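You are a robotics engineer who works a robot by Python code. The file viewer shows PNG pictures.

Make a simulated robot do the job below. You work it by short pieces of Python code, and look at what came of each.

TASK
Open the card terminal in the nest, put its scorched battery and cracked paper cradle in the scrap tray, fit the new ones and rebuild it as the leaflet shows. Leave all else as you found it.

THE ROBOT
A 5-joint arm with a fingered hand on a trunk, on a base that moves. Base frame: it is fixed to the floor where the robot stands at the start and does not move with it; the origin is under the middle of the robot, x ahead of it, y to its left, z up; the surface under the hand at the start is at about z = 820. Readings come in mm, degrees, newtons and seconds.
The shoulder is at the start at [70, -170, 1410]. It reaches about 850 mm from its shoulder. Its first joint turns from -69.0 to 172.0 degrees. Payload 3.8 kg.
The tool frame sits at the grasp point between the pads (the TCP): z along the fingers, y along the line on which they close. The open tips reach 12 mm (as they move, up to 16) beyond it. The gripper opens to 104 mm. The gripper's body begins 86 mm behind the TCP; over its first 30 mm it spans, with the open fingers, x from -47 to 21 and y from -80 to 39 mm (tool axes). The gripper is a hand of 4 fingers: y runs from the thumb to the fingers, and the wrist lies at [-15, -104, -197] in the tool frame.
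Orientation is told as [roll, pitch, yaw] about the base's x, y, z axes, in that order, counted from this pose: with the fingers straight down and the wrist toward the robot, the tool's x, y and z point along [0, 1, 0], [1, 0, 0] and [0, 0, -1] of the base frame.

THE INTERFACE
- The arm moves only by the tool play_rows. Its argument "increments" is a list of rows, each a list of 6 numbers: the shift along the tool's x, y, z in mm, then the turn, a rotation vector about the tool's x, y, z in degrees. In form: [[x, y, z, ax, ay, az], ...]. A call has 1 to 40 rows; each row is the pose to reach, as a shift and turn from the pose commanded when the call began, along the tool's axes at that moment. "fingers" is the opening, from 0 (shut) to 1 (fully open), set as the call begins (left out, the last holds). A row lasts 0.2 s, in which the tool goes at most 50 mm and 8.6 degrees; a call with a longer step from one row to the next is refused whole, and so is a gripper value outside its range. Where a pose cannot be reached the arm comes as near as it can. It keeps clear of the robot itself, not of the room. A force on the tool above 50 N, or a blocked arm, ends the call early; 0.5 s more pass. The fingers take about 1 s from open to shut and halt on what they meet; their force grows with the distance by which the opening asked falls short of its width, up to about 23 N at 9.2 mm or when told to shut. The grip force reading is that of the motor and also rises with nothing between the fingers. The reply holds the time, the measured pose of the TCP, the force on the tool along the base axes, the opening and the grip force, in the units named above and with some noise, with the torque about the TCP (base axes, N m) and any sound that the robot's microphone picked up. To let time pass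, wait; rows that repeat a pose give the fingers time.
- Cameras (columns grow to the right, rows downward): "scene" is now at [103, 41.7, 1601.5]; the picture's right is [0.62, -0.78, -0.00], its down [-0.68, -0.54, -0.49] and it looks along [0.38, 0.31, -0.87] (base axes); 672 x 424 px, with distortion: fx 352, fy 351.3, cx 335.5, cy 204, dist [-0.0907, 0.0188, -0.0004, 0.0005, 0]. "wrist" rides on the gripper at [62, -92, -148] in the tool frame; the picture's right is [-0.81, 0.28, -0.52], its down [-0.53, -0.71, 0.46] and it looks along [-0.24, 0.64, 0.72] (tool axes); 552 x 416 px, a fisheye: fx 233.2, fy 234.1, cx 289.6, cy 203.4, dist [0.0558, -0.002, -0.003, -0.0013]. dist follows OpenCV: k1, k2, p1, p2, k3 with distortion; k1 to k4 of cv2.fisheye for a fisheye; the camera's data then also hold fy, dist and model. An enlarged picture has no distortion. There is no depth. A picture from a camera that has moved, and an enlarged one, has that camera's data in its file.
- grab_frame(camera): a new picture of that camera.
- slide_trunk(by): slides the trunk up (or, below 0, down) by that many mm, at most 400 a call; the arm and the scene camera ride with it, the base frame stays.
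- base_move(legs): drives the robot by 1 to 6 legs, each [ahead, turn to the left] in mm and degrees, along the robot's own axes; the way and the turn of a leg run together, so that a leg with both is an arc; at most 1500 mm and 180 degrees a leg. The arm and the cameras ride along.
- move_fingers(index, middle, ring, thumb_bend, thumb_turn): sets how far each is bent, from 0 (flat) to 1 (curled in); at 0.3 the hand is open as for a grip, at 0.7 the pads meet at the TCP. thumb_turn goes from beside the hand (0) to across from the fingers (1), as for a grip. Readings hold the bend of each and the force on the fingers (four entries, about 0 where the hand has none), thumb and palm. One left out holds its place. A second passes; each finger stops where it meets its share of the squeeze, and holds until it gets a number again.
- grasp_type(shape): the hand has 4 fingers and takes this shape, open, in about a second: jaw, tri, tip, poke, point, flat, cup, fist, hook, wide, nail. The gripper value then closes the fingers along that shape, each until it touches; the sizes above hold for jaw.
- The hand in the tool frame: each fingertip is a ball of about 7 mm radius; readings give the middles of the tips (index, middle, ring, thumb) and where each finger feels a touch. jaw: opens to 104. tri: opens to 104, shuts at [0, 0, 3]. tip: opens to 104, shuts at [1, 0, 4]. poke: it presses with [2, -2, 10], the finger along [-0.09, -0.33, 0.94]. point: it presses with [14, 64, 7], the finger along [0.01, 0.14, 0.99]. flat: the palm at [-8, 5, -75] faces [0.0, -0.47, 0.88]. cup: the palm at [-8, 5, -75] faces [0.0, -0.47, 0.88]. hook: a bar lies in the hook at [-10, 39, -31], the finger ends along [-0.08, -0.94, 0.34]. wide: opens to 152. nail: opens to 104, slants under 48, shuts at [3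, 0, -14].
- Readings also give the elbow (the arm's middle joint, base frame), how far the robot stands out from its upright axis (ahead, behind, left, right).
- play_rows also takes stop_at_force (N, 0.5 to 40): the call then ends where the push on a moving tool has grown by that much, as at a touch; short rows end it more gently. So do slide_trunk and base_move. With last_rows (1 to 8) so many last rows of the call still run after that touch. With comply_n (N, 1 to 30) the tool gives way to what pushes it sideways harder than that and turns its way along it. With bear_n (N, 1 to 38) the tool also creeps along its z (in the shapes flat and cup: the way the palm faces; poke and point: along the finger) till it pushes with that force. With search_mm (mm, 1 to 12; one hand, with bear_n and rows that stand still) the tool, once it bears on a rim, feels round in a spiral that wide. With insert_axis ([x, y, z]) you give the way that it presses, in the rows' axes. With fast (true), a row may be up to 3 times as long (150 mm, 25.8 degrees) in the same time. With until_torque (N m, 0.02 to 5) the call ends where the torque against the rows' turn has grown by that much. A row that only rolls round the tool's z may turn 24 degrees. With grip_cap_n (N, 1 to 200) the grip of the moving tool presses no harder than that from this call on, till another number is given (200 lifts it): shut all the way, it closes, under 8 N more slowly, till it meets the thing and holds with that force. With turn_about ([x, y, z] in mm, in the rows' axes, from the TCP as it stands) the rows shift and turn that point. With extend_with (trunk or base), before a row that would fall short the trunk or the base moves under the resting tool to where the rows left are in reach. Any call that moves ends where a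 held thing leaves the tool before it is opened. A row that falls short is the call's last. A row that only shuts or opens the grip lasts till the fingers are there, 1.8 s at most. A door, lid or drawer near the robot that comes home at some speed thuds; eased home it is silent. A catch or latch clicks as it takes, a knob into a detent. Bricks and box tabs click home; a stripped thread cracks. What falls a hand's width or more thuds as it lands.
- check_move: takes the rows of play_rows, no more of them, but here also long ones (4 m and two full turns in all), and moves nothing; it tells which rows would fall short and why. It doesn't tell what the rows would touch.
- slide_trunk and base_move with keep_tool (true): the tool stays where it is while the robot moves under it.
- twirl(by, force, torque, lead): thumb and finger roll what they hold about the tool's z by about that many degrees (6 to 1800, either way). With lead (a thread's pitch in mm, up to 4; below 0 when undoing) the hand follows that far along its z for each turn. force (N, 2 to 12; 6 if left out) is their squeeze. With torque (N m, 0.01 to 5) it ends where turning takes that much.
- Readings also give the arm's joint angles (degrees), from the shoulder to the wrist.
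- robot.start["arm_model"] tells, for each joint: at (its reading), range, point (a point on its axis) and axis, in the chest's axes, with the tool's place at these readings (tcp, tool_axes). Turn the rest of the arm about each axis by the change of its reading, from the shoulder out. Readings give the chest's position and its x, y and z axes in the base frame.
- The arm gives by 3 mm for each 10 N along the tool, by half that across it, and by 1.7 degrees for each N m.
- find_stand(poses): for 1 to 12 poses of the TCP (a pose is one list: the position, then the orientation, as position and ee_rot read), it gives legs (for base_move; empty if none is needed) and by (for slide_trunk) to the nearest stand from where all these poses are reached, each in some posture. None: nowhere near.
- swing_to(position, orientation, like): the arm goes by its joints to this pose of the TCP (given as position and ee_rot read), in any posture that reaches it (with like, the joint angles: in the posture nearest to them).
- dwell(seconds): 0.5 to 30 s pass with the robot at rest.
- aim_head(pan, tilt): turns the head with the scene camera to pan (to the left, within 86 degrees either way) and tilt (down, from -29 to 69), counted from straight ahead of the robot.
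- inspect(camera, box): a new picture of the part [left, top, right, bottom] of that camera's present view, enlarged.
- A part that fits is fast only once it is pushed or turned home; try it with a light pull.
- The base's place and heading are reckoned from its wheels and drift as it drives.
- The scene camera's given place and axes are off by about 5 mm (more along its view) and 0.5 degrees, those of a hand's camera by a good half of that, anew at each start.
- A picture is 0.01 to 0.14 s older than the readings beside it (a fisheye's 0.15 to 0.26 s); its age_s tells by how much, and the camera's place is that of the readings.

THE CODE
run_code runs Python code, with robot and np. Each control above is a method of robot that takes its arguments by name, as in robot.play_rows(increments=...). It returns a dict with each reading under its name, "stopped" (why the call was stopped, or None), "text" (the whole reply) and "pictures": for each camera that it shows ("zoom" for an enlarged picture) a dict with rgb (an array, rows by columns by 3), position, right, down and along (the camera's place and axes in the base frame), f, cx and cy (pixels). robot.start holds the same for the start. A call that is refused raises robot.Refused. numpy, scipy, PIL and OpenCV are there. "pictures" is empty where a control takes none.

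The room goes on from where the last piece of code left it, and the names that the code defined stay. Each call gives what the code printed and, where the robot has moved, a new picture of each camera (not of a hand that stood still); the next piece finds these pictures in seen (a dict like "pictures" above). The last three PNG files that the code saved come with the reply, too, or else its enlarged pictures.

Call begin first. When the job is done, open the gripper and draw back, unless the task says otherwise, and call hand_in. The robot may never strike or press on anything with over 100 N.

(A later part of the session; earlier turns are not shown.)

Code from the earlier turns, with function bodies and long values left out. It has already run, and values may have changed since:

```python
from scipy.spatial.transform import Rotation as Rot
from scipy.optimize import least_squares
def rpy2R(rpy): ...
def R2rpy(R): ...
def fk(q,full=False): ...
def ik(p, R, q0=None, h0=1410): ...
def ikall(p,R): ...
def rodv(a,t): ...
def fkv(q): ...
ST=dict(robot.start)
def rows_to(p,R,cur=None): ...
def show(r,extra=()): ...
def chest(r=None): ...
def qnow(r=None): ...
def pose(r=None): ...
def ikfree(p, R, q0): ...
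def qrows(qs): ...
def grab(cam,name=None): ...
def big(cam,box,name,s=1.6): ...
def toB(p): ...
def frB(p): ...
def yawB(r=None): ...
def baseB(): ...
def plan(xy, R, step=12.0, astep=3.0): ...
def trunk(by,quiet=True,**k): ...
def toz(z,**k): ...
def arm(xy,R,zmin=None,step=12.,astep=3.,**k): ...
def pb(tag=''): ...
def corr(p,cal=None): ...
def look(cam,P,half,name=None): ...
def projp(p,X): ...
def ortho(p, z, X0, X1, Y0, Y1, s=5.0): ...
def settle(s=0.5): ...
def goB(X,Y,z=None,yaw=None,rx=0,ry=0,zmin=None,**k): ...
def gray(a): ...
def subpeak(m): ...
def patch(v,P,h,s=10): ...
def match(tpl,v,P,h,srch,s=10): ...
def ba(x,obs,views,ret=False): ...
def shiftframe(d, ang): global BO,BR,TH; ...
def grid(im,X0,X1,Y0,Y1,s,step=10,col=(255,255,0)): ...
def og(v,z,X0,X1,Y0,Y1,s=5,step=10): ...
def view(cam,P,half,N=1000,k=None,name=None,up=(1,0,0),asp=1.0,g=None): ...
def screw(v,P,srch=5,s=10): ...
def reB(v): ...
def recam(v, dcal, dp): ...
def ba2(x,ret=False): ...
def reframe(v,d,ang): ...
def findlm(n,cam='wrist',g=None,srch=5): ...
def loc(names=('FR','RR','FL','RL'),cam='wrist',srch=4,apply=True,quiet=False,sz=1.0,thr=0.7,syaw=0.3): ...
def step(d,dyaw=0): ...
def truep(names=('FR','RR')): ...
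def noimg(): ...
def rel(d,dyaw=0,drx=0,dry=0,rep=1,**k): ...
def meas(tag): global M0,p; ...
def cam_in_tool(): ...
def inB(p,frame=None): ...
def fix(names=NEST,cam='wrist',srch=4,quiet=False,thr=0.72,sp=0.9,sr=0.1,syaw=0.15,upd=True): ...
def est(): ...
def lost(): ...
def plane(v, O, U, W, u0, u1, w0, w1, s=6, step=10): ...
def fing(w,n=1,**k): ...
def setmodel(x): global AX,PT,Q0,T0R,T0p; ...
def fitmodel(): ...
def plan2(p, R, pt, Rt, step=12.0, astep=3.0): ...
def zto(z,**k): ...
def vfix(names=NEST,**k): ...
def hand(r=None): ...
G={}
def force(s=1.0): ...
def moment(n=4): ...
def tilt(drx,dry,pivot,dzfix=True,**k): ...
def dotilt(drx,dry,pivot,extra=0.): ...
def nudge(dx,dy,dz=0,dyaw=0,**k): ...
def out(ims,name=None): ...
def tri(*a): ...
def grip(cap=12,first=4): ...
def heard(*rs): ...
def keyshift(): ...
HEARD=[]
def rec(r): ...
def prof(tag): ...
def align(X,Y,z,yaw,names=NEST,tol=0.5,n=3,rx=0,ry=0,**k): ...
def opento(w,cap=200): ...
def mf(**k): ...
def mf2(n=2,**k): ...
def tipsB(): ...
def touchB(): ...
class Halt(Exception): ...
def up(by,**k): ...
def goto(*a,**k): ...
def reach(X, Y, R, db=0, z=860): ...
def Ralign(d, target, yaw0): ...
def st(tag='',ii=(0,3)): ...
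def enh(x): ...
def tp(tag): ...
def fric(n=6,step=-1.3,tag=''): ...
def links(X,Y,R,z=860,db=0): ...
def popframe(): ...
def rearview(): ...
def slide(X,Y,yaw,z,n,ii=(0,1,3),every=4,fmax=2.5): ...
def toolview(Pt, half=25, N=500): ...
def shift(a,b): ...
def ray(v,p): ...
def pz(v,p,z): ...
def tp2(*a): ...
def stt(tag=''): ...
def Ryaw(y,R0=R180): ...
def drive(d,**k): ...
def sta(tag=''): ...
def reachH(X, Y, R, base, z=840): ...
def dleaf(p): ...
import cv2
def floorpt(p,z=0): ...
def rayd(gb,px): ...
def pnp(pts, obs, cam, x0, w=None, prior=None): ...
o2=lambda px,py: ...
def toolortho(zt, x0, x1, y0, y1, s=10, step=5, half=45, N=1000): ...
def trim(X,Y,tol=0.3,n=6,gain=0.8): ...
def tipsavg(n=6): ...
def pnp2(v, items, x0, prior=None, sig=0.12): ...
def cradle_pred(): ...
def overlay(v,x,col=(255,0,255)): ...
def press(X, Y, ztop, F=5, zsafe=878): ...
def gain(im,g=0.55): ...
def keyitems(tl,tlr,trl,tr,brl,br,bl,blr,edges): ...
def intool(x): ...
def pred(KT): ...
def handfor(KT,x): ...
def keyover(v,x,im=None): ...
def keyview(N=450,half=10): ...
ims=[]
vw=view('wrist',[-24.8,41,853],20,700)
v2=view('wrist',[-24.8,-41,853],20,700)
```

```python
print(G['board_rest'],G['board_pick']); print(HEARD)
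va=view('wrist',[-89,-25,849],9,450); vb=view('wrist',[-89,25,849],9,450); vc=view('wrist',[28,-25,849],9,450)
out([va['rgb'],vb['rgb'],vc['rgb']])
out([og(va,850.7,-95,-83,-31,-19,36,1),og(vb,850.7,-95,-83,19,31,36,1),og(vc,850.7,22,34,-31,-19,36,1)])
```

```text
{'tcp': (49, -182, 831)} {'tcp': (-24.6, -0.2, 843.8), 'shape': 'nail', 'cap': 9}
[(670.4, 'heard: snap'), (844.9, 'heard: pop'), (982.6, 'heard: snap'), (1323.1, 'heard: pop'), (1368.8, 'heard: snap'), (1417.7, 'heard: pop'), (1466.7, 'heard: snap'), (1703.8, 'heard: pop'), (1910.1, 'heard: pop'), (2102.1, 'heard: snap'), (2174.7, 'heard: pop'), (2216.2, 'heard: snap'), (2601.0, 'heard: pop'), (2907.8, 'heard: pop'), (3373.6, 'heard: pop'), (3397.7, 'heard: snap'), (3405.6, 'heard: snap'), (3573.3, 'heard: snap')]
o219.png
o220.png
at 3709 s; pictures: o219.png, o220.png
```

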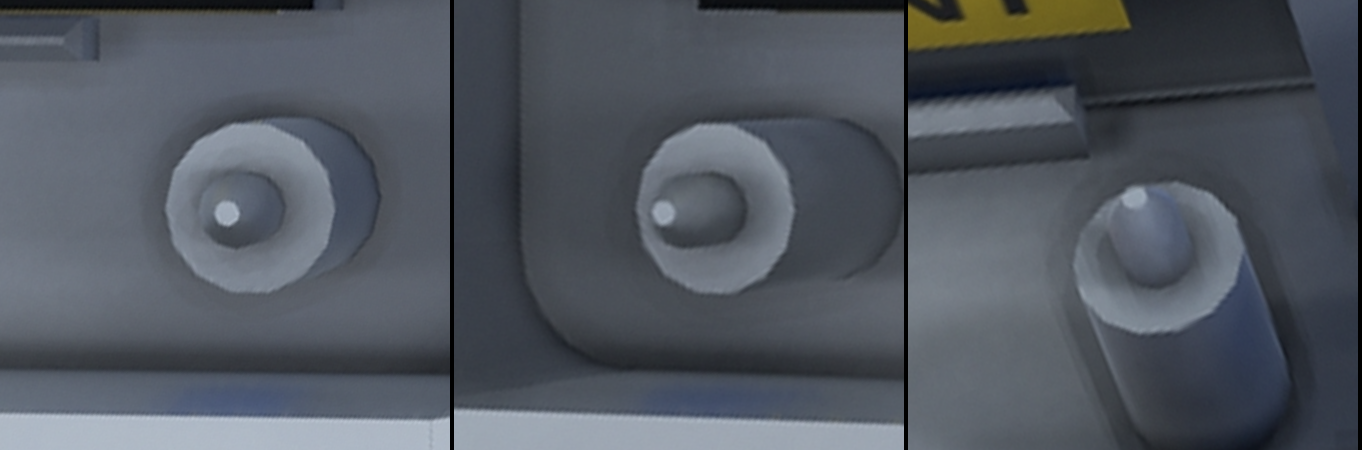

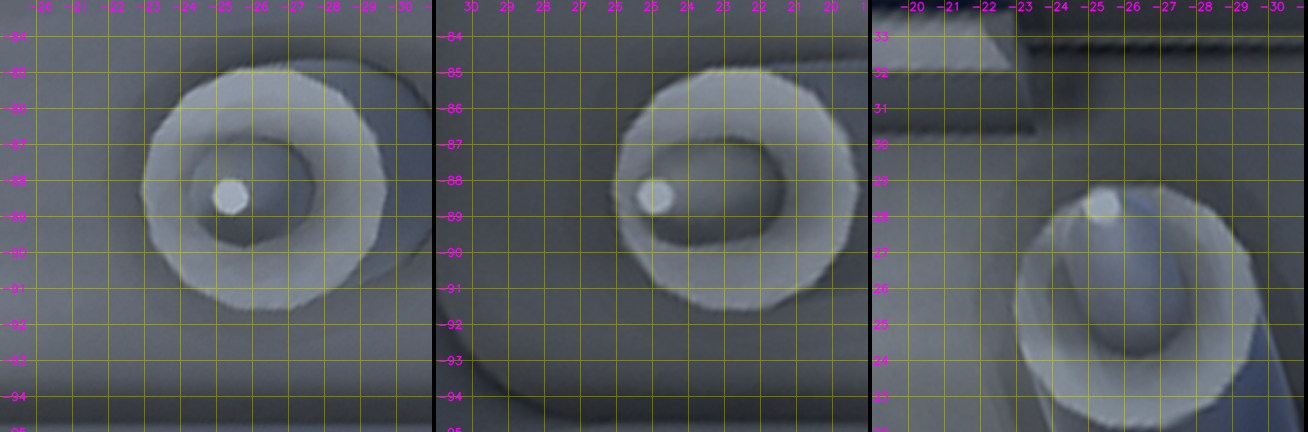

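```python
PINS=np.array([[-88.45,-25.35],[-88.45,24.9],[28.3,-25.35]])
rec(robot.grasp_type(shape='nail')); opento(54); print(ST['width'],ST['fingertips'])
goto(-26,-0.3,872,90); vfix(); trim(-26,-0.3,tol=0.5)
zto(862); r=up(-16,stop_at_force=1.2); vfix(); stt('touch54')
vw=view('wrist',[-26,0,860],55,1000); out([vw['rgb']])
up(8); opento(59); r=up(-12,stop_at_force=1.2); vfix(); stt('touch59'); up(10)
```

```text
54.3 [[-0.6, 34.4, -7.8], [-7.9, -3.9, -46.9], [-24.5, -6.1, -56.0], [-0.4, -34.1, -10.4]]
fix ['FR', 'RR', 'FL'] err 0.04 d [ 0.25 -0.24 -0.68  0.02  0.05  0.14] TCP [-26.11  -0.11 873.11] rpy [-0.16 -0.04 90.05]
trim [-26.11  -0.11 873.11] [-0.16 -0.04 90.05] steps 0
t 3716.2 pos [512.5, 177.6, 852.2] rot [-0.1, -0.1, 97.3] F [-0.5, -1.0, 0.6] w 54.2 h 1267.7 q [-53.4, 99.9, 96.5, -9.0, 103.0] stop the force on the tool changed by as much as was asked; the commanded pose is now the measured one
fix ['FR', 'RR', 'FL'] err 0.01 d [ 1.06 -0.34 -1.72 -0.05 -0.02 -0.04] TCP [-25.81   0.14 853.3 ] rpy [-0.17 -0.11 90.05]
touch54 w 54.2 tcp [-25.8   0.1 853.3] F [ 0.01 -0.18  1.05] ff [0.3, 0.0] tips [[-25.6, 33.6, 862.3], [-25.8, -34.2, 863.1]] touch [[-28.9, 37.2, 856.0], None, None, None]
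o221.png
t 3720.7 pos [511.6, 178.3, 857.6] rot [-0.1, -0.1, 97.3] F [-0.1, 0.5, 1.8] w 58.8 h 1273.5 q [-53.4, 99.9, 96.4, -8.9, 103.0] stop the force on the tool changed by as much as was asked; the commanded pose is now the measured one
fix ['FR', 'RR', 'FL'] err 0.01 d [ 0.64  0.07  0.17  0.02 -0.02  0.04] TCP [-25.5    0.16 858.32] rpy [-0.13  0.02 90.08]
touch59 w 58.9 tcp [-25.5   0.2 858.3] F [0.71 0.15 2.12] ff [0.8, 1.8] tips [[-25.8, 36.6, 864.4], [-26.2, -37.1, 865.6]] touch [[-28.3, 38.8, 856.8], None, None, [-21.6, -37.0, 856.5]]
at 3723 s; pictures: scene, wrist, o221.png
```

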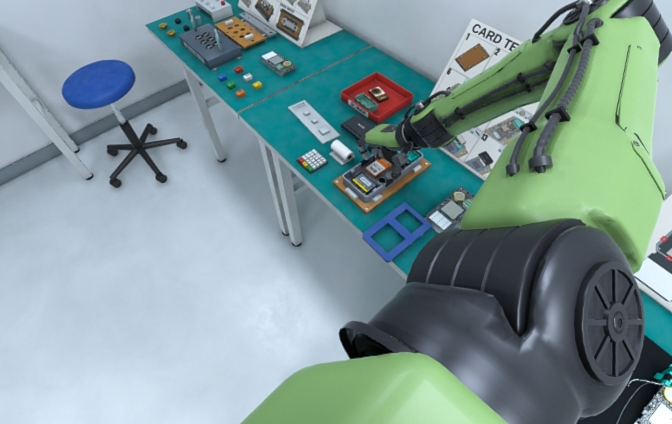

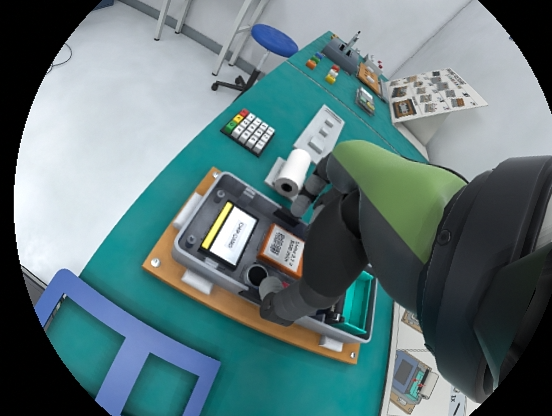

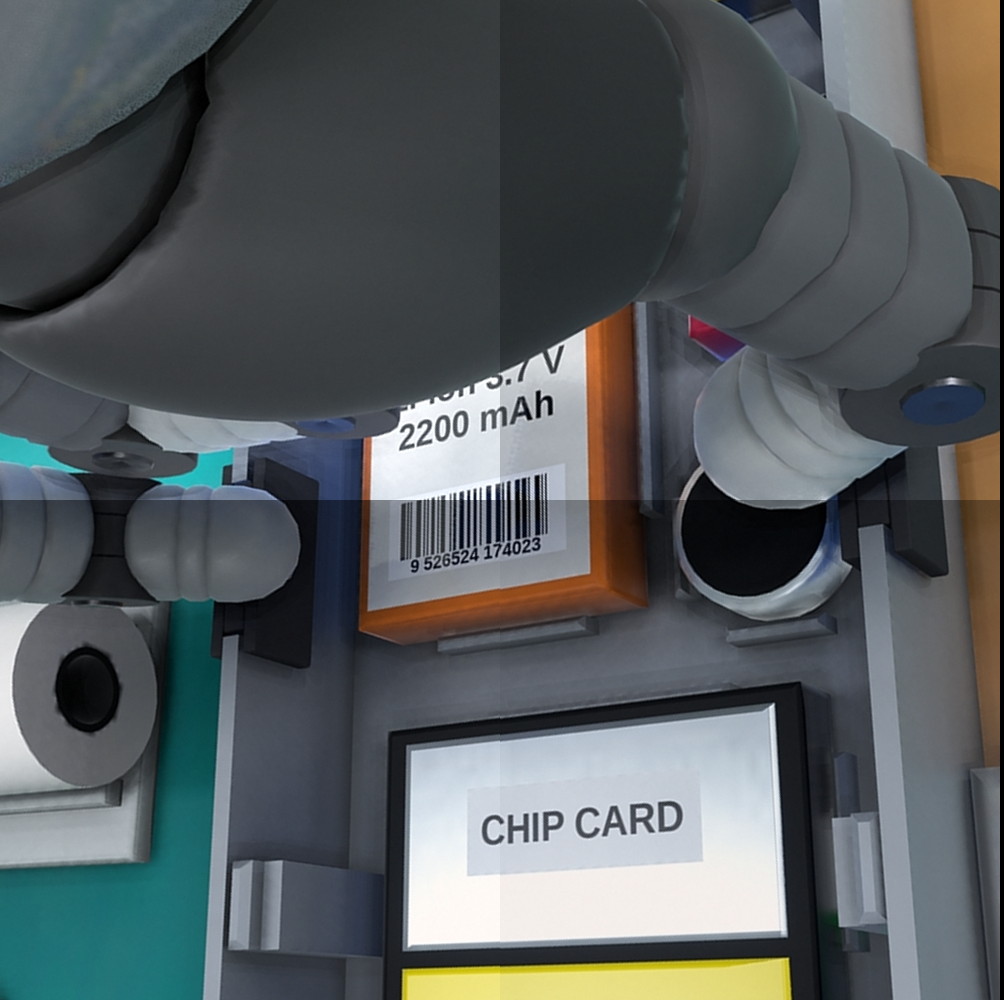

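```python
zto(885); opento(80); goto(45,-120,885,90); vfix(); goto(45,-165,875,90); vfix(); p,R=est()
vw=view('wrist',[30,-182,835],62,1300)
out([og(vw,834.9,-16,80,-220,-145,13,5)])
```

```text
fix ['FR'] err 0.01 d [ 1.    0.5  -0.03  0.02 -0.04 -0.1 ] TCP [  46.52 -121.95  884.8 ] rpy [-0.14 -0.01 89.99]
fix ['FR'] err 0.01 d [ 1.25  0.35 -0.17  0.01 -0.05 -0.13] TCP [  44.82 -164.98  875.09] rpy [-0.13  0.04 89.96]
o222.png
at 3733 s; pictures: scene, wrist, o222.png
```

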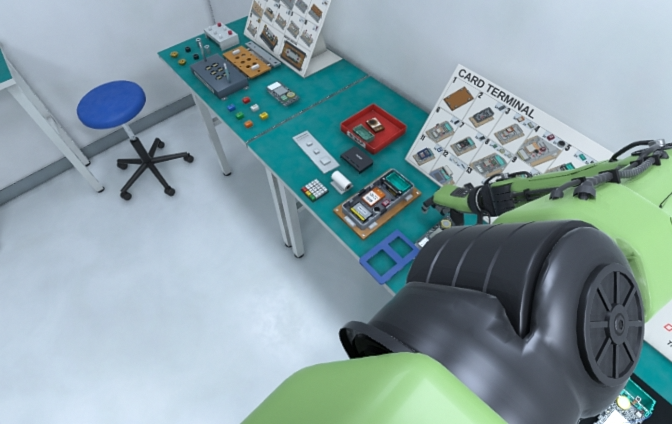

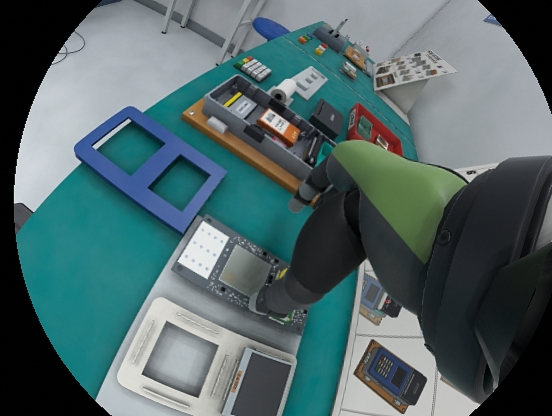

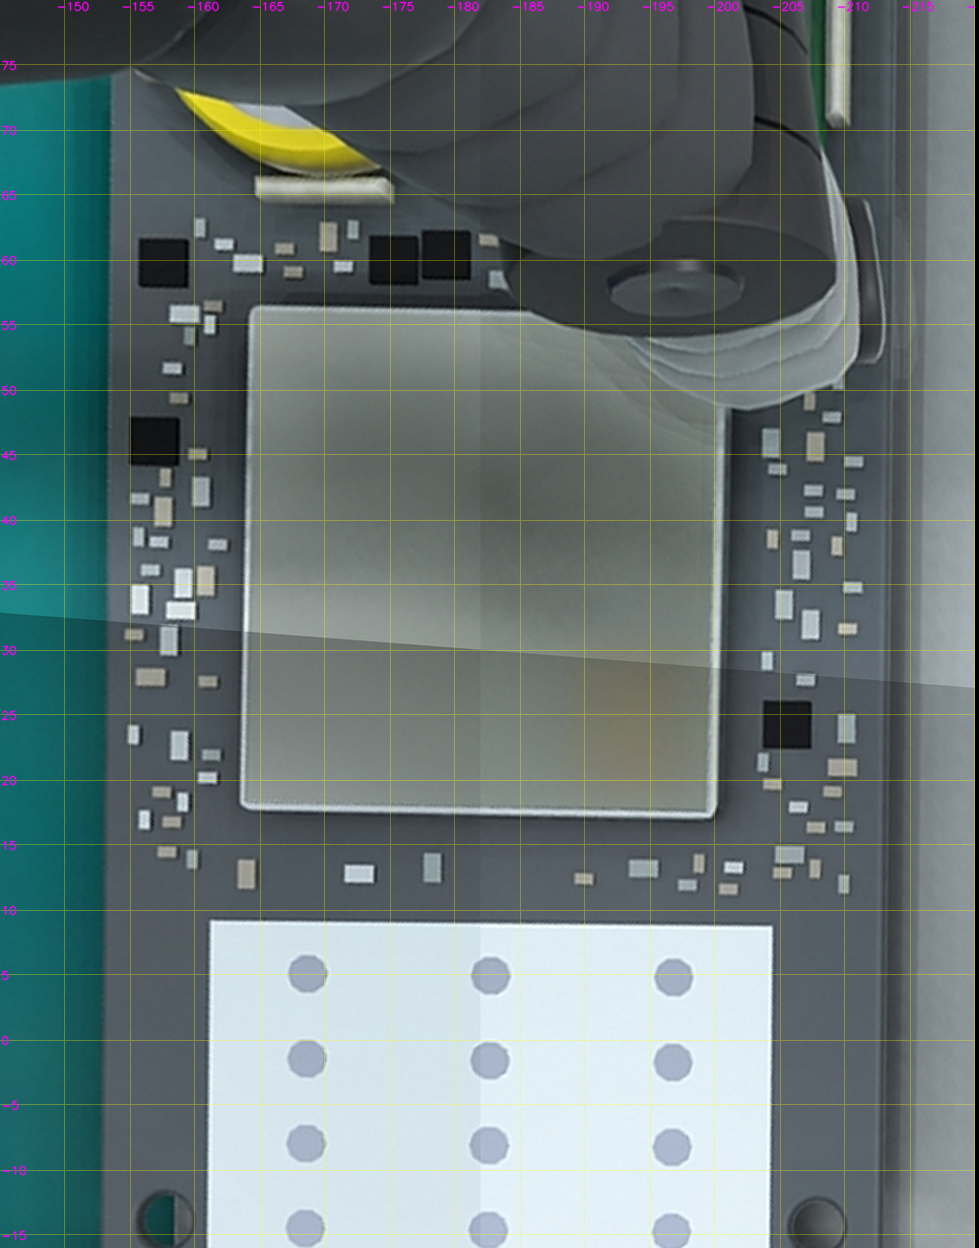

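```python
vw=view('wrist',[18,-182,835],58,1300); BV=vw
hl=np.array([80-1219/13,-145-166/13]); hr=np.array([80-1225/13,-145-818/13]); B0=np.r_[(hl+hr)/2,834.9,0,0,np.degrees(np.arctan2(-(hl-hr)[0],(hl-hr)[1]))]; print(B0)
def plane_img(v,x,u0,u1,v0,v1,s=10):
    us=u1-(np.arange(int((u1-u0)*s))+.5)/s; ws=v1-(np.arange(int((v1-v0)*s))+.5)/s
    Gd=np.stack(list(np.meshgrid(us,ws,indexing='ij'))+[np.zeros((len(us),len(ws)))],-1)
    P=x[:3]+Gd@Rot.from_euler('xyz',x[3:],degrees=True).as_matrix().T; uv=projp(v,P).astype(np.float32)
    return cv2.remap(v['rgb'],uv[...,0],uv[...,1],cv2.INTER_CUBIC)
BBOX=(-10,76,-36,36); BT=plane_img(vw,B0,*BBOX)
BP=[(u,w) for u in (0,6.3,12.7,19) for w in (-14,0,14)]+[(23,21.5),(23,-21.5),(27,10),(27,-14),(27,-23),(31,25),(34,25),(34,-24),(38.5,-23),(42,25),(47,25),(46,-24),(52,-24),(53,25),(58,-24),(60,25),(69,24)]
def boardfit(v,x0,srch=4,iters=3,quiet=False,thr=0.8):
    x=np.array(x0,float); s=10; Tg=cv2.cvtColor(BT,cv2.COLOR_RGB2GRAY).astype(np.float32)
    for itn in range(iters):
        I=cv2.cvtColor(plane_img(v,x,*BBOX),cv2.COLOR_RGB2GRAY).astype(np.float32); Rm=Rot.from_euler('xyz',x[3:],degrees=True).as_matrix(); M=[];O=[]
        sr=int((srch if itn==0 else 1.5)*s)
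        for (u,w) in BP:
            i,j=int(round((BBOX[1]-u)*s)),int(round((BBOX[3]-w)*s)); h=28
            if itn==0 and srch>3 and abs(w)<15 and u<20: continue
            if min(i-h-sr,j-h-sr)<0 or i+h+sr>I.shape[0] or j+h+sr>I.shape[1]: continue
            m=cv2.matchTemplate(I[i-h-sr:i+h+sr,j-h-sr:j+h+sr],Tg[i-h:i+h,j-h:j+h],cv2.TM_CCOEFF_NORMED); _,sc,_,(b,a)=cv2.minMaxLoc(m)
            if sc<(thr-0.1 if itn==0 else thr) or a in (0,2*sr) or b in (0,2*sr): continue
            da=(m[a+1,b]-m[a-1,b])/(2*(2*m[a,b]-m[a+1,b]-m[a-1,b])); db=(m[a,b+1]-m[a,b-1])/(2*(2*m[a,b]-m[a,b+1]-m[a,b-1]))
            M.append((u,w,0)); O.append(x[:3]+Rm@np.array([u-(a+da-sr)/s,w-(b+db-sr)/s,0]))
        if len(M)<5: print('boardfit: too few',len(M)); return None
        M=np.array(M,float); cam=np.array(v['position']); D=np.array(O)-cam; D/=np.linalg.norm(D,axis=1)[:,None]
        def res(y):
            P=y[:3]+Rot.from_euler('xyz',y[3:],degrees=True).apply(M)-cam; return (P-(P*D).sum(1)[:,None]*D).ravel()/0.05
        r=least_squares(res,x,loss='soft_l1',f_scale=2); x=r.x
    if not quiet: print('board',x.round(2),'n',len(M),'rms %.3f'%(np.sqrt((r.fun**2).sum()/len(M))*.05))
    return x
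print(boardfit(vw,B0+[1,1,1,0,1,1]))
out([grid(BT,*BBOX,10,5)])
```

```text
[ -14.   -182.85  834.9     0.      0.     -0.53]
board [ -14.   -182.85  834.9    -0.     -0.     -0.53] n 29 rms 0.001
[ -14.   -182.85  834.9    -0.     -0.     -0.53]
o223.png
at 3733 s; pictures: o223.png
```

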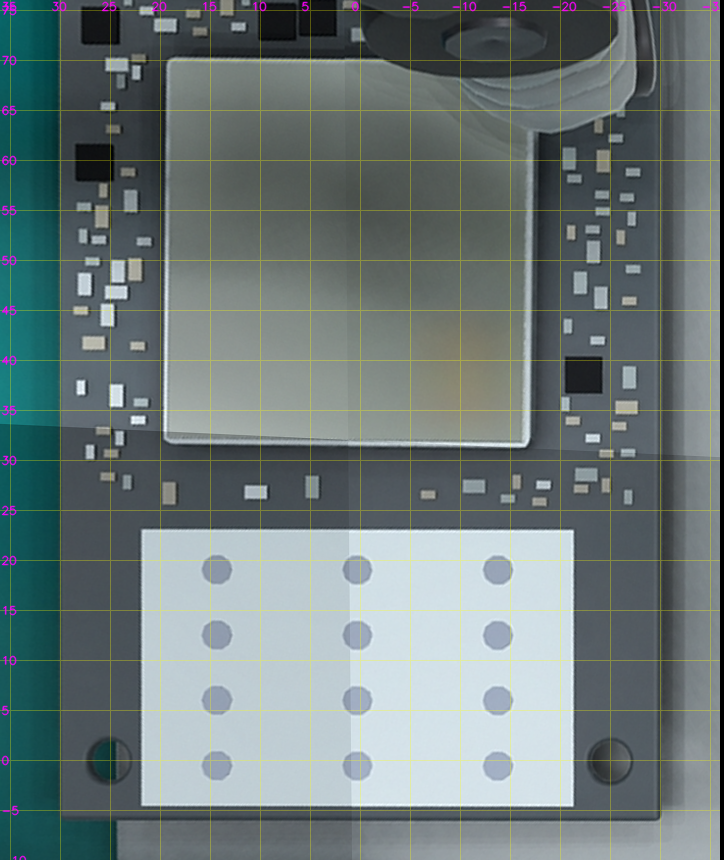

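```python
goto(49,-183.4,858,89.5); opento(55); print(ST['width'],ST['fingertips']); vfix(); vw=view('wrist',[18,-182,835],58,1100); xb=boardfit(vw,B0)
Rb=Rot.from_euler('z',xb[5],degrees=True).as_matrix(); Tg=xb[:3]+Rb@[63,-0.3,0]; print('target',Tg,'est',est()[0])
trim(Tg[0],Tg[1],tol=0.4); zto(xb[2]+3); vfix(); vw=view('wrist',[18,-182,835],58,1100); xb=boardfit(vw,B0); p,R=est(); print('TCP in board',Rb.T@(p-xb[:3]))
r=up(-10,stop_at_force=2.5); vfix(); stt('down'); vw=view('wrist',[25,-182,835],58,1100); xb=boardfit(vw,B0); p,R=est(); print('TCP in board',Rb.T@(p-xb[:3]))
out([vw['rgb']])
```

```text
55.0 [[-0.3, 35.0, -8.5], [-7.9, -3.9, -46.9], [-24.5, -6.1, -56.0], [-0.6, -35.3, -9.9]]
fix ['FR'] err 0.01 d [ 0.29 -0.33 -0.61 -0.04 -0.02 -0.02] TCP [  49.59 -184.5   857.31] rpy [ 0.32 -0.24 89.58]
board [ -13.62 -182.52  834.82    0.11   -0.11   -0.39] n 29 rms 0.023
target [  49.38 -183.26  834.82] est [  49.59 -184.5   857.31]
trim [  48.43 -180.85  859.01] [ 0.25 -0.34 89.41] steps 5
fix ['FR'] err 0.00 d [ 0.4  -0.06 -0.34 -0.02 -0.02 -0.04] TCP [  49.8  -182.52  838.49] rpy [ 0.32 -0.19 89.55]
board [ -13.04 -184.16  836.39   -0.12   -0.05   -0.43] n 24 rms 0.043
TCP in board [62.83  2.07  2.1 ]
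t 3746.7 pos [606.7, 6.8, 829.7] rot [0.3, -0.3, 96.8] F [-0.5, 0.1, 2.2] w 54.5 h 1370.3 q [-51.9, 66.1, 77.5, 9.9, 69.8] stop the force on the tool changed by as much as was asked; the commanded pose is now the measured one
fix ['FR'] err 0.01 d [ 0.77  0.2  -0.18 -0.   -0.03 -0.09] TCP [  48.89 -182.25  831.9 ] rpy [ 0.3  -0.17 89.46]
down w 54.5 tcp [  48.9 -182.2  831.9] F [-0.3  -0.53  1.16] ff [0.0, 1.6] tips [[49.6, -147.3, 840.5], [48.5, -217.5, 841.0]] touch [None, None, None, [52.7, -213.7, 832.2]]
board [ -13.24 -186.35  844.08   21.6     0.24   -0.46] n 26 rms 0.036
TCP in board [ 62.1    4.53 -12.18]
o224.png
at 3748 s; pictures: scene, wrist, o224.png
```

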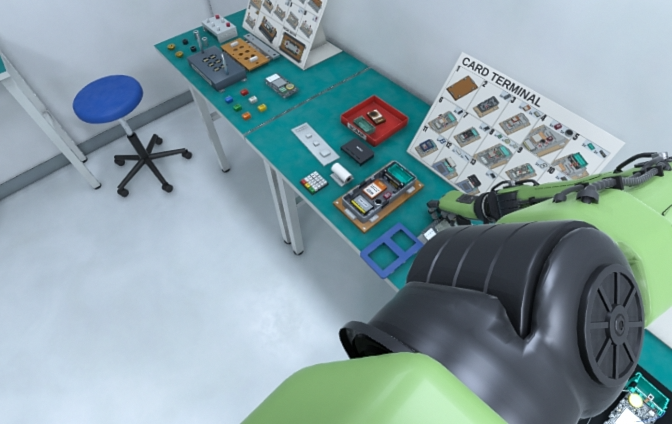

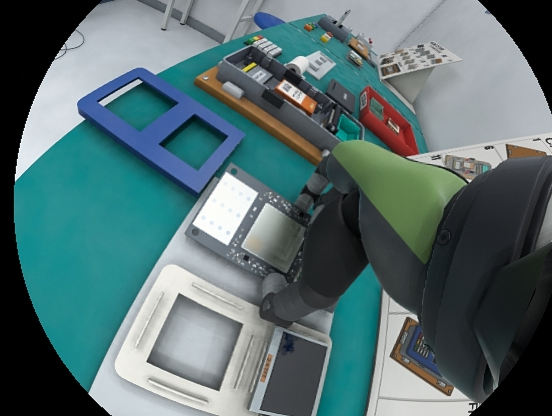

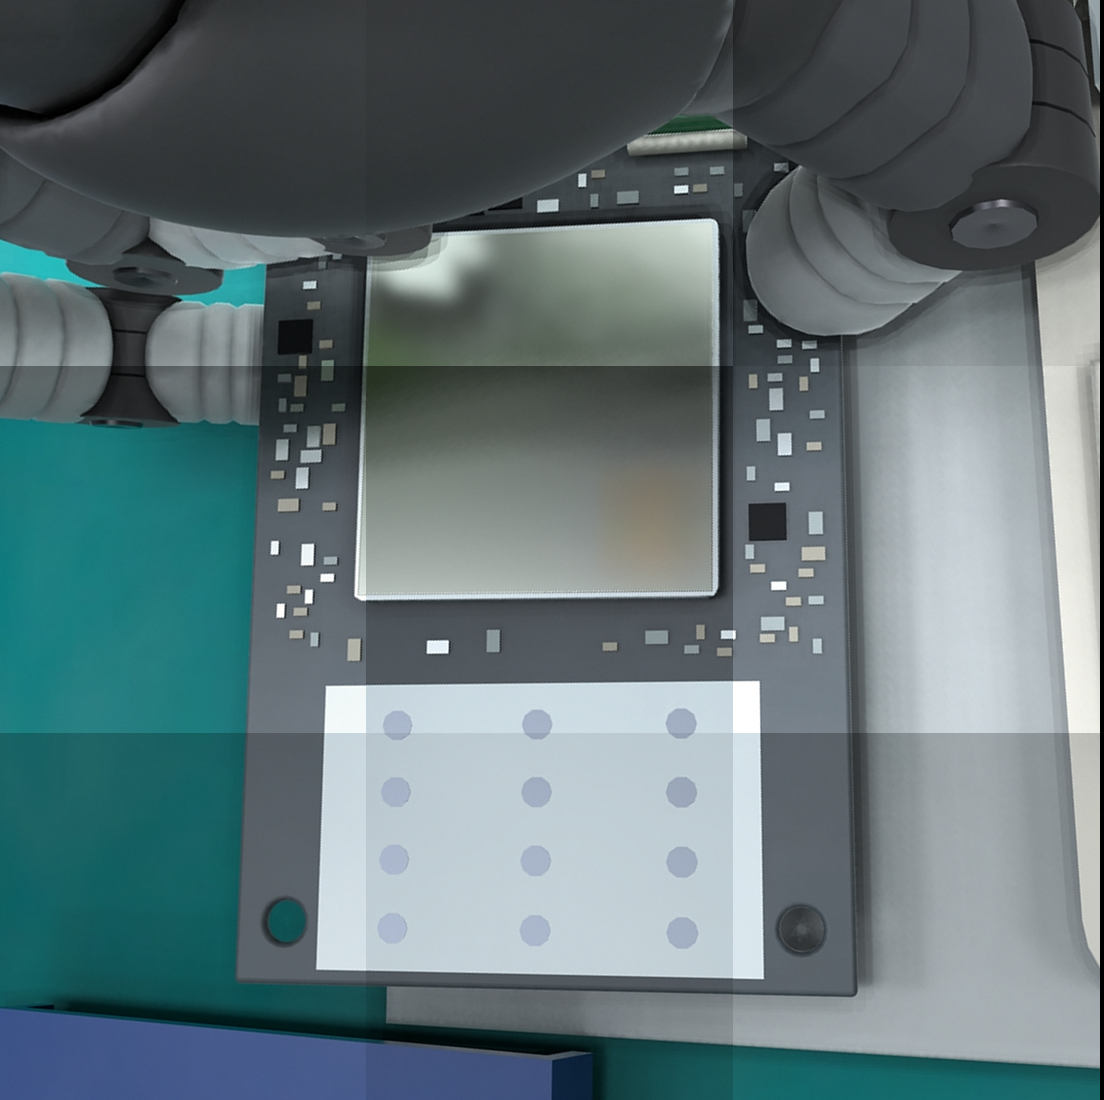

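```python
for i in range(5):
    up(1.2,stop_at_force=3); settle(); vw=view('wrist',[25,-182,835],58,900); xb=boardfit(vw,xb if i==0 else xb,srch=5); 
    if xb is None: xb=boardfit(vw,B0+[1,-1.5,1.5,0,0,0],srch=5)
    print(est()[0].round(1),ST['finger forces'])
    if xb is None: xb=B0.copy()
out([vw['rgb']])
```

```text
board [ -13.27 -185.3   842.14   15.06    0.05   -0.61] n 28 rms 0.037
[  48.9 -182.2  833.1] [0.1, 0.1, 0.1, 0.1, 1.3, 0.1]
board [ -13.95 -184.65  838.55    7.52   -0.13   -0.54] n 28 rms 0.026
[  48.9 -182.2  834.3] [0.0, 0.1, 0.0, 0.0, 1.4, 0.1]
board [ -13.33 -183.03  835.52    0.06   -0.19   -0.6 ] n 28 rms 0.030
[  48.9 -182.2  835.5] [0.1, 0.1, 0.0, 0.1, 0.0, 0.0]
board [ -14.6  -184.16  836.84   -0.02   -0.21   -0.5 ] n 28 rms 0.042
[  48.9 -182.2  836.7] [0.0, 0.1, 0.0, 0.1, 0.1, 0.1]
board [ -13.56 -184.07  835.61    0.     -0.08   -0.55] n 28 rms 0.035
[  48.9 -182.2  837.9] [0.0, 0.1, 0.0, 0.0, 0.0, 0.0]
o225.png
at 3753 s; pictures: scene, wrist, o225.png
```

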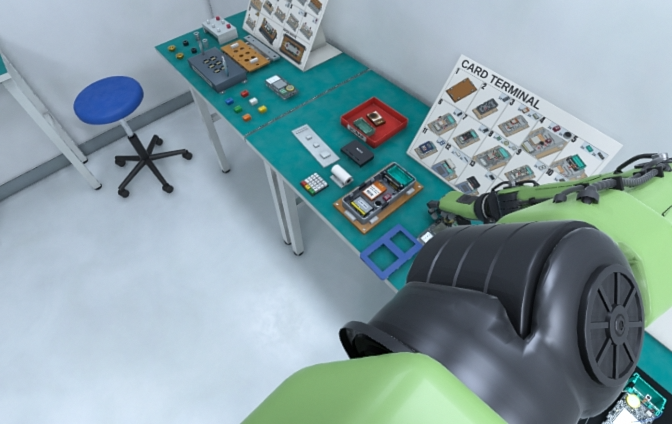

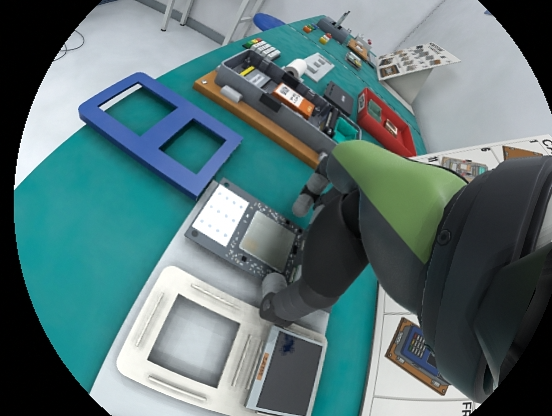

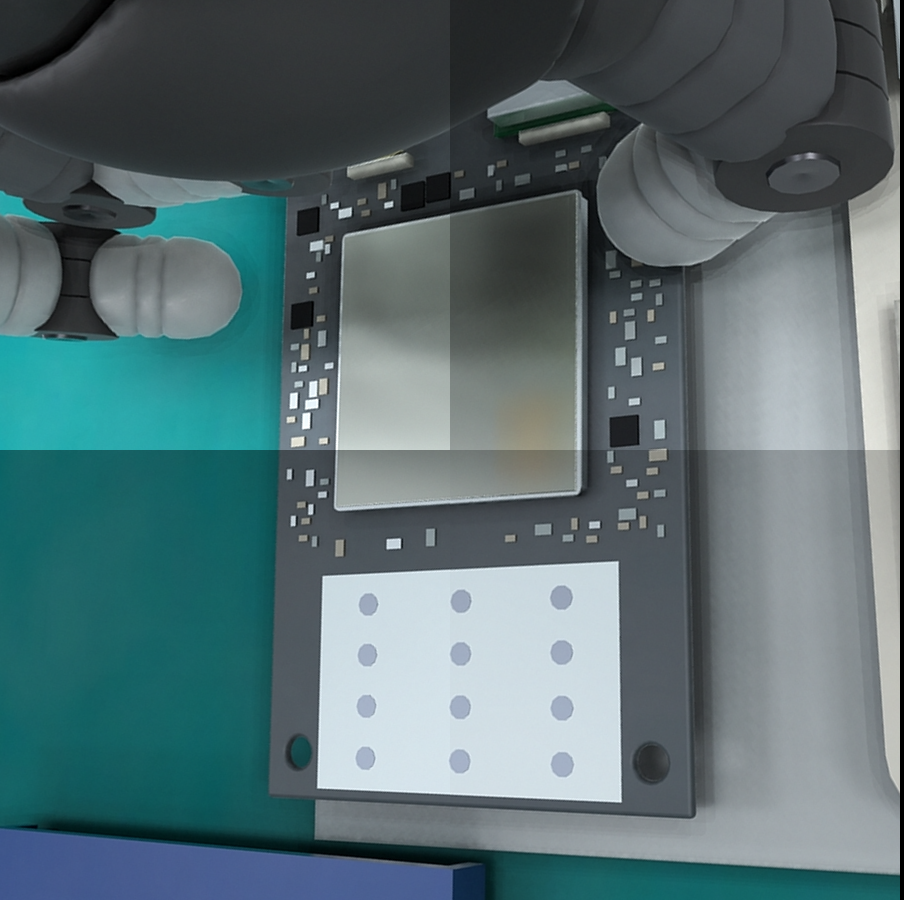

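```python
def tib(x0=None,half=58,N=900,quiet=True):
    # tool pose in the board frame, from the wrist camera alone
    global XB,VB
    x0=XB if x0 is None else x0
    c=x0[:3]+Rot.from_euler('xyz',x0[3:],degrees=True).apply([35,0,0])
    VB=view('wrist',c,half,N); x=boardfit(VB,x0,srch=5,quiet=quiet)
    if x is None: return None
    XB=x; tp,tR=cam_in_tool(); Rt=VB['camR']@tR.T; pt=VB['position']-Rt@tp; Rb=Rot.from_euler('xyz',x[3:],degrees=True).as_matrix()
    return Rb.T@(pt-x[:3]),R2rpy(Rb.T@Rt)
XB=xb.copy(); opento(54); print(ST['width'],ST['fingertips'])
for i in range(7):
    t,e=tib(); print(t.round(2),e)
    d=np.array([62.5,-0.7])-t[:2]
    if abs(d[0])<0.8 and abs(d[1])<0.3: break
    nudge(d[0]*0.7,d[1]*0.7); settle()
noimg()
```

```text
53.8 [[0.4, 33.9, -10.0], [-7.9, -3.9, -46.9], [-24.5, -6.1, -56.0], [0.2, -34.2, -10.5]]
[62.03  1.75  2.11] [ 0.37 -0.23 89.95]
[62.84  0.52  1.35] [ 0.37 -0.3  89.96]
[63.61 -0.63  1.77] [ 0.52 -0.07 90.04]
[62.46 -0.6   1.24] [ 0.59 -0.16 90.09]
at 3759 s; pictures: scene, wrist, a.png
```

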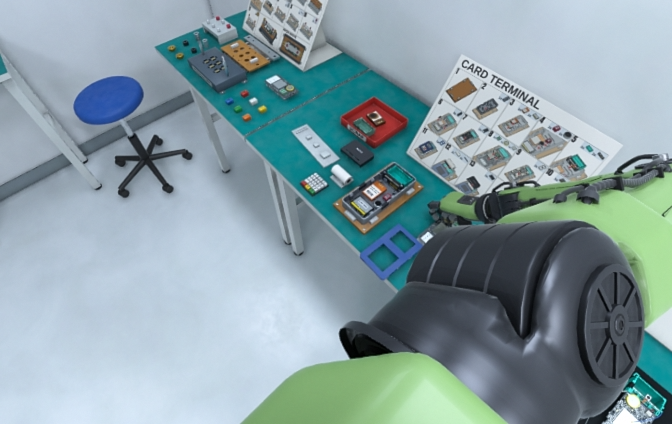

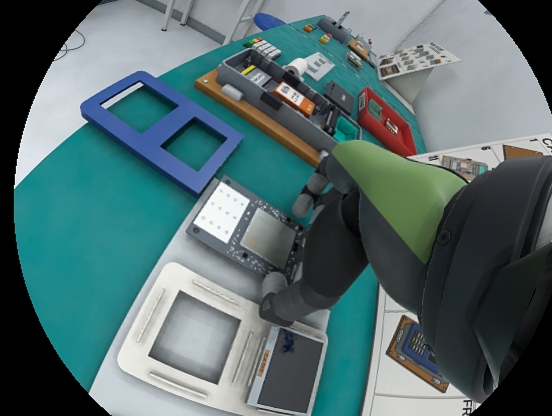

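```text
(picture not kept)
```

```python
for i in range(7):
    r=up(-1.1,stop_at_force=3); f=force(0.6); t,e=tib(); print(t.round(2),e,'board rpy',XB[3:].round(1),'F',f,'ff',[ST['finger forces'][k] for k in (0,4)])
    if abs(XB[3])>9 or f[2]>2.6: break
print(ST['fingertips'],ST.get('touch')); out([VB['rgb']])
```

```text
[62.83 -0.43  0.79] [ 0.47 -0.26 90.  ] board rpy [ 0.  -0.1 -0.5] F [-0.17  0.21  0.14] ff [0.0, 0.0]
[62.92 -0.7   0.09] [ 0.35 -0.34 89.88] board rpy [ 0.1 -0.1 -0.4] F [0.   0.11 0.19] ff [0.0, 0.0]
[63.11 -0.63 -1.19] [ 0.62 -0.27 90.08] board rpy [-0.  -0.3 -0.6] F [0.1  0.19 0.22] ff [0.1, 0.1]
[62.61 -0.05 -2.27] [ 0.38 -0.49 89.97] board rpy [-0.  -0.1 -0.6] F [-0.15 -0.07  0.09] ff [0.0, 0.1]
[62.87 -0.44 -3.86] [ 0.49 -0.32 90.  ] board rpy [ 0.  -0.2 -0.6] F [-0.4  -0.25  0.34] ff [0.0, 0.1]
[63.09 -0.14 -5.16] [ 0.52 -0.81 90.1 ] board rpy [-0.5 -0.2 -0.5] F [-0.3  -0.03  1.12] ff [0.9, 0.1]
[62.6  -0.35 -5.79] [ 0.47 -0.49 90.02] board rpy [-0.2 -0.2 -0.6] F [-0.12  0.21  1.15] ff [1.0, 0.1]
[[-0.3, 33.7, -8.9], [-7.9, -3.9, -46.9], [-24.5, -6.1, -56.0], [0.2, -34.2, -10.5]] [[0.0, 29.8, -4.9], None, None, None]
o226.png
at 3768 s; pictures: scene, wrist, o226.png
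```

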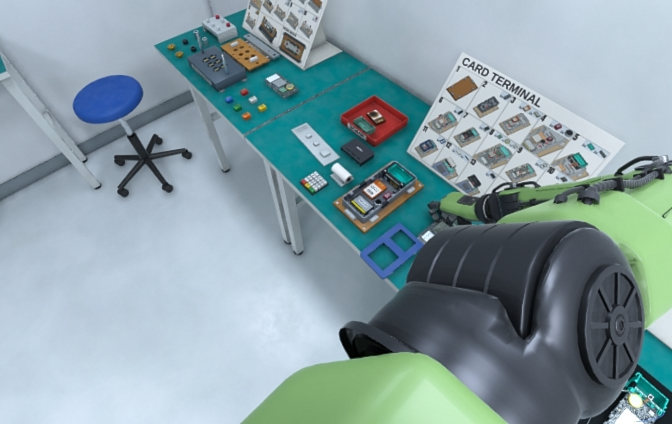

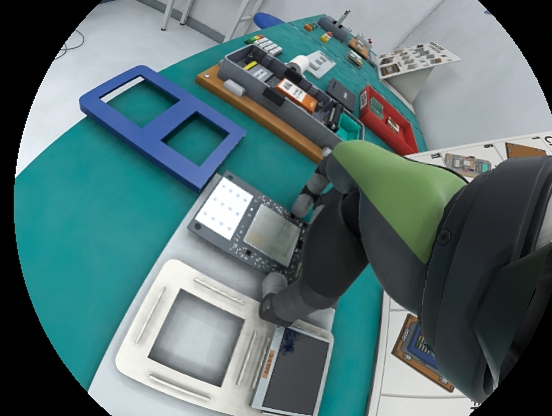

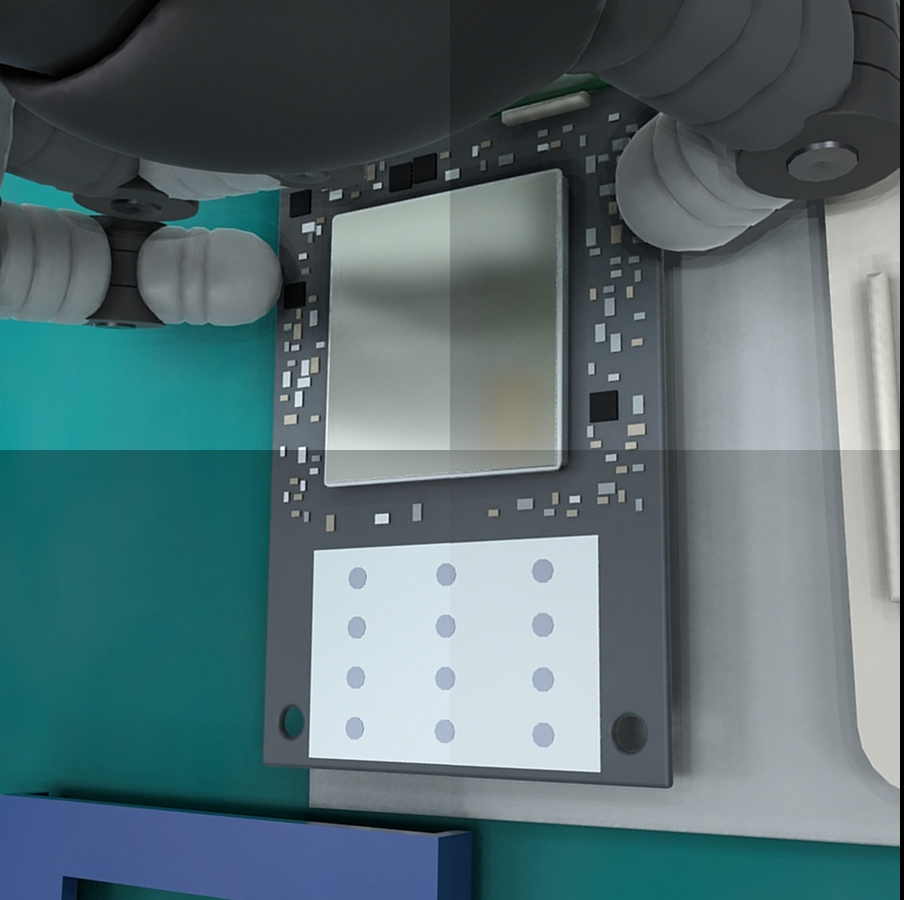

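```python
grip(9,6); t,e=tib(); print(t.round(2),e,'board rpy',XB[3:].round(1)); 
for i in range(3):
    up(3,stop_at_force=3); f=force(0.6); XB[2]+=3; t,e=tib(); print(t.round(2),e,'board',XB.round(1),'F',f,'ff',[ST['finger forces'][k] for k in (0,4)],ST['width'])
print(ST['fingertips'],ST.get('touch')); out([VB['rgb']])
```

```text
w 51.8 ff 9.1 [8.3, 0.1, 0.1, 0.0, 9.8, 0.0] tips [[0.3, 34.3, -9.4], [-8.5, -2.9, -58.2], [-26.2, -5.3, -66.3], [1.1, -33.0, -12.1]] F [-0.6, 0.3, 0.8] M [0.0, -0.02, 0.01]
touch [[-3.9, 30.9, -4.1], None, None, [2.3, -28.0, -5.4]] F [ 0.49 -0.07  1.68]
[63.17 -1.36 -5.98] [ 0.47 -1.52 91.32] board rpy [-1.2 -0.2 -1.9]
[63.21 -1.42 -5.84] [ 1.72 -1.62 91.65] board [ -13.4 -179.8  837.6   -1.3   -1.3   -2.2] F [ 0.04 -0.14 -0.35] ff [7.5, 9.4] 51.8
[63.24 -1.31 -5.96] [ 1.71 -1.7  91.66] board [ -14.3 -181.3  839.7   -1.5   -1.3   -2. ] F [ 0.24  0.14 -0.82] ff [7.4, 9.5] 51.8
[63.23 -1.33 -5.94] [ 1.6  -1.69 91.59] board [ -14.2 -180.6  842.8   -1.6   -1.2   -2.1] F [-0.27  0.47 -0.78] ff [7.5, 9.5] 51.8
[[0.3, 34.3, -9.4], [-8.5, -2.9, -58.2], [-26.2, -5.3, -66.3], [1.5, -32.3, -11.9]] [[-4.5, 31.0, -2.5], None, None, [2.7, -29.6, -4.9]]
o227.png
at 3775 s; pictures: scene, wrist, o227.png
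```

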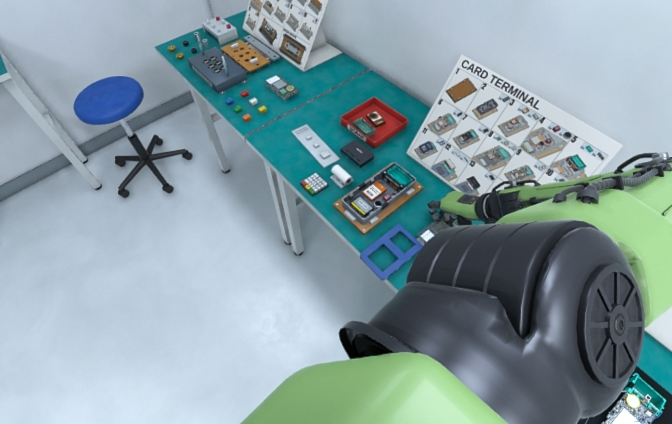

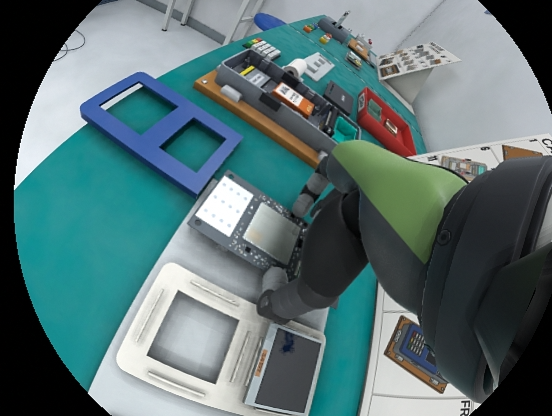

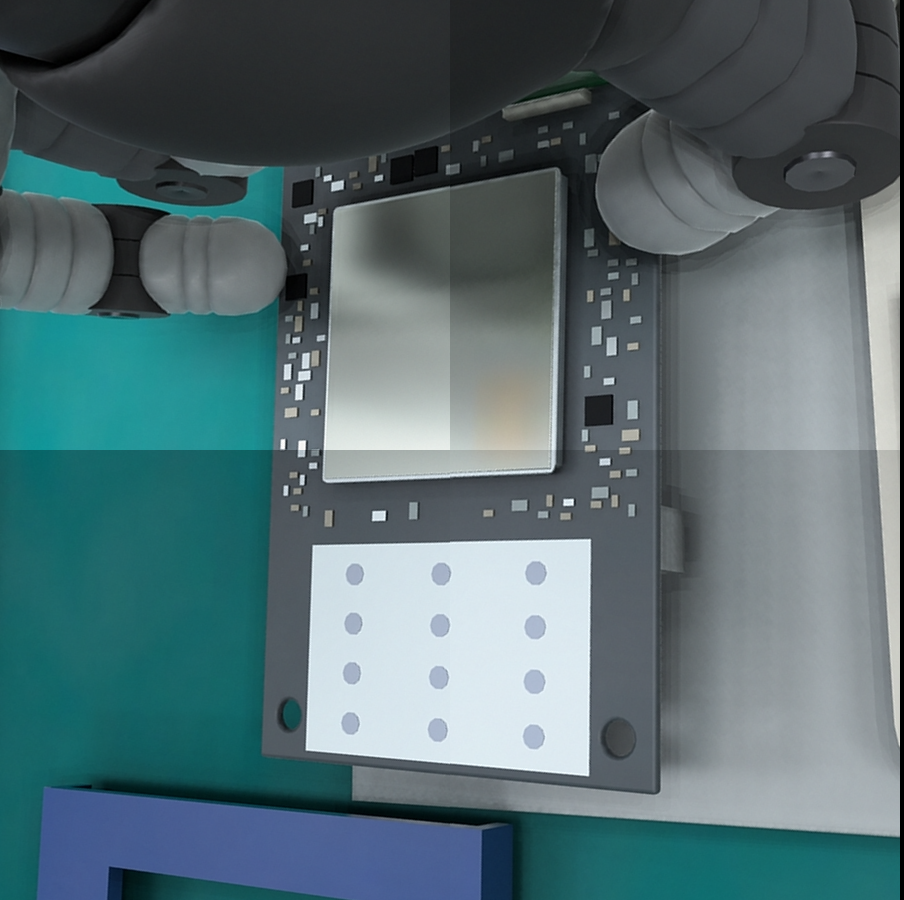

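```python
def board_in_tool():
    global BTool
    t,e=tib(); Rtb=rpy2R(e); BTool=(-Rtb.T@t,Rtb.T); return t,e
board_in_tool()
def boardgoal(zb,pitch=-12.3,dx=0.3,dy=0):
    # zb: height of the underside at the front holes
    Rm=Rot.from_euler('xyz',[0,pitch,0],degrees=True).as_matrix(); o=np.array([-88.45+dx,-0.22-0.15+dy,zb])+Rm@[0,0,1.6]
    return handfor(BTool,np.r_[o,0,pitch,0])
T,e=boardgoal(847); print(T,e)
zto(892); goto(T[0]+2,-60,892,90,step=8); vfix(); goto(T[0]+1,T[1],888,e[2],e[0],e[1],step=6,astep=1.5); vfix(); XB=pred(BTool); print(XB.round(2)); print(board_in_tool(),XB.round(2)); stt('over')
out([VB['rgb']])
```

```text
[-25.47  -1.76 856.29] [-10.61  -1.29  91.94]
  (fell short, again)
fix ['FR', 'RR', 'FL'] err 0.03 d [-1.43  0.95 -1.92 -0.05  0.03  0.26] TCP [-23.9  -59.1  892.12] rpy [-0.02  0.33 90.07]
fix ['FR', 'RR', 'FL'] err 0.04 d [-1.11  0.92 -0.64 -0.01  0.04  0.09] TCP [-24.62  -2.42 887.04] rpy [-10.45  -1.46  91.9 ]
[-87.66  -0.97 879.5    0.17 -12.14  -0.07]
(array([62.78, -2.07, -5.96]), array([ 1.7 , -2.86, 91.16])) [-87.24  -0.67 879.59  -1.12 -12.17   0.4 ]
over w 52.0 tcp [-24.6  -2.4 887. ] F [-0.09  0.2  -0.47] ff [6.8, 9.3] tips [[-28.1, 30.8, 896.3], [-26.9, -34.6, 898.9]] touch [[-21.2, 29.7, 891.5], None, None, [-25.1, -30.6, 890.3]]
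o228.png
at 3787 s; pictures: scene, wrist, o228.png
```

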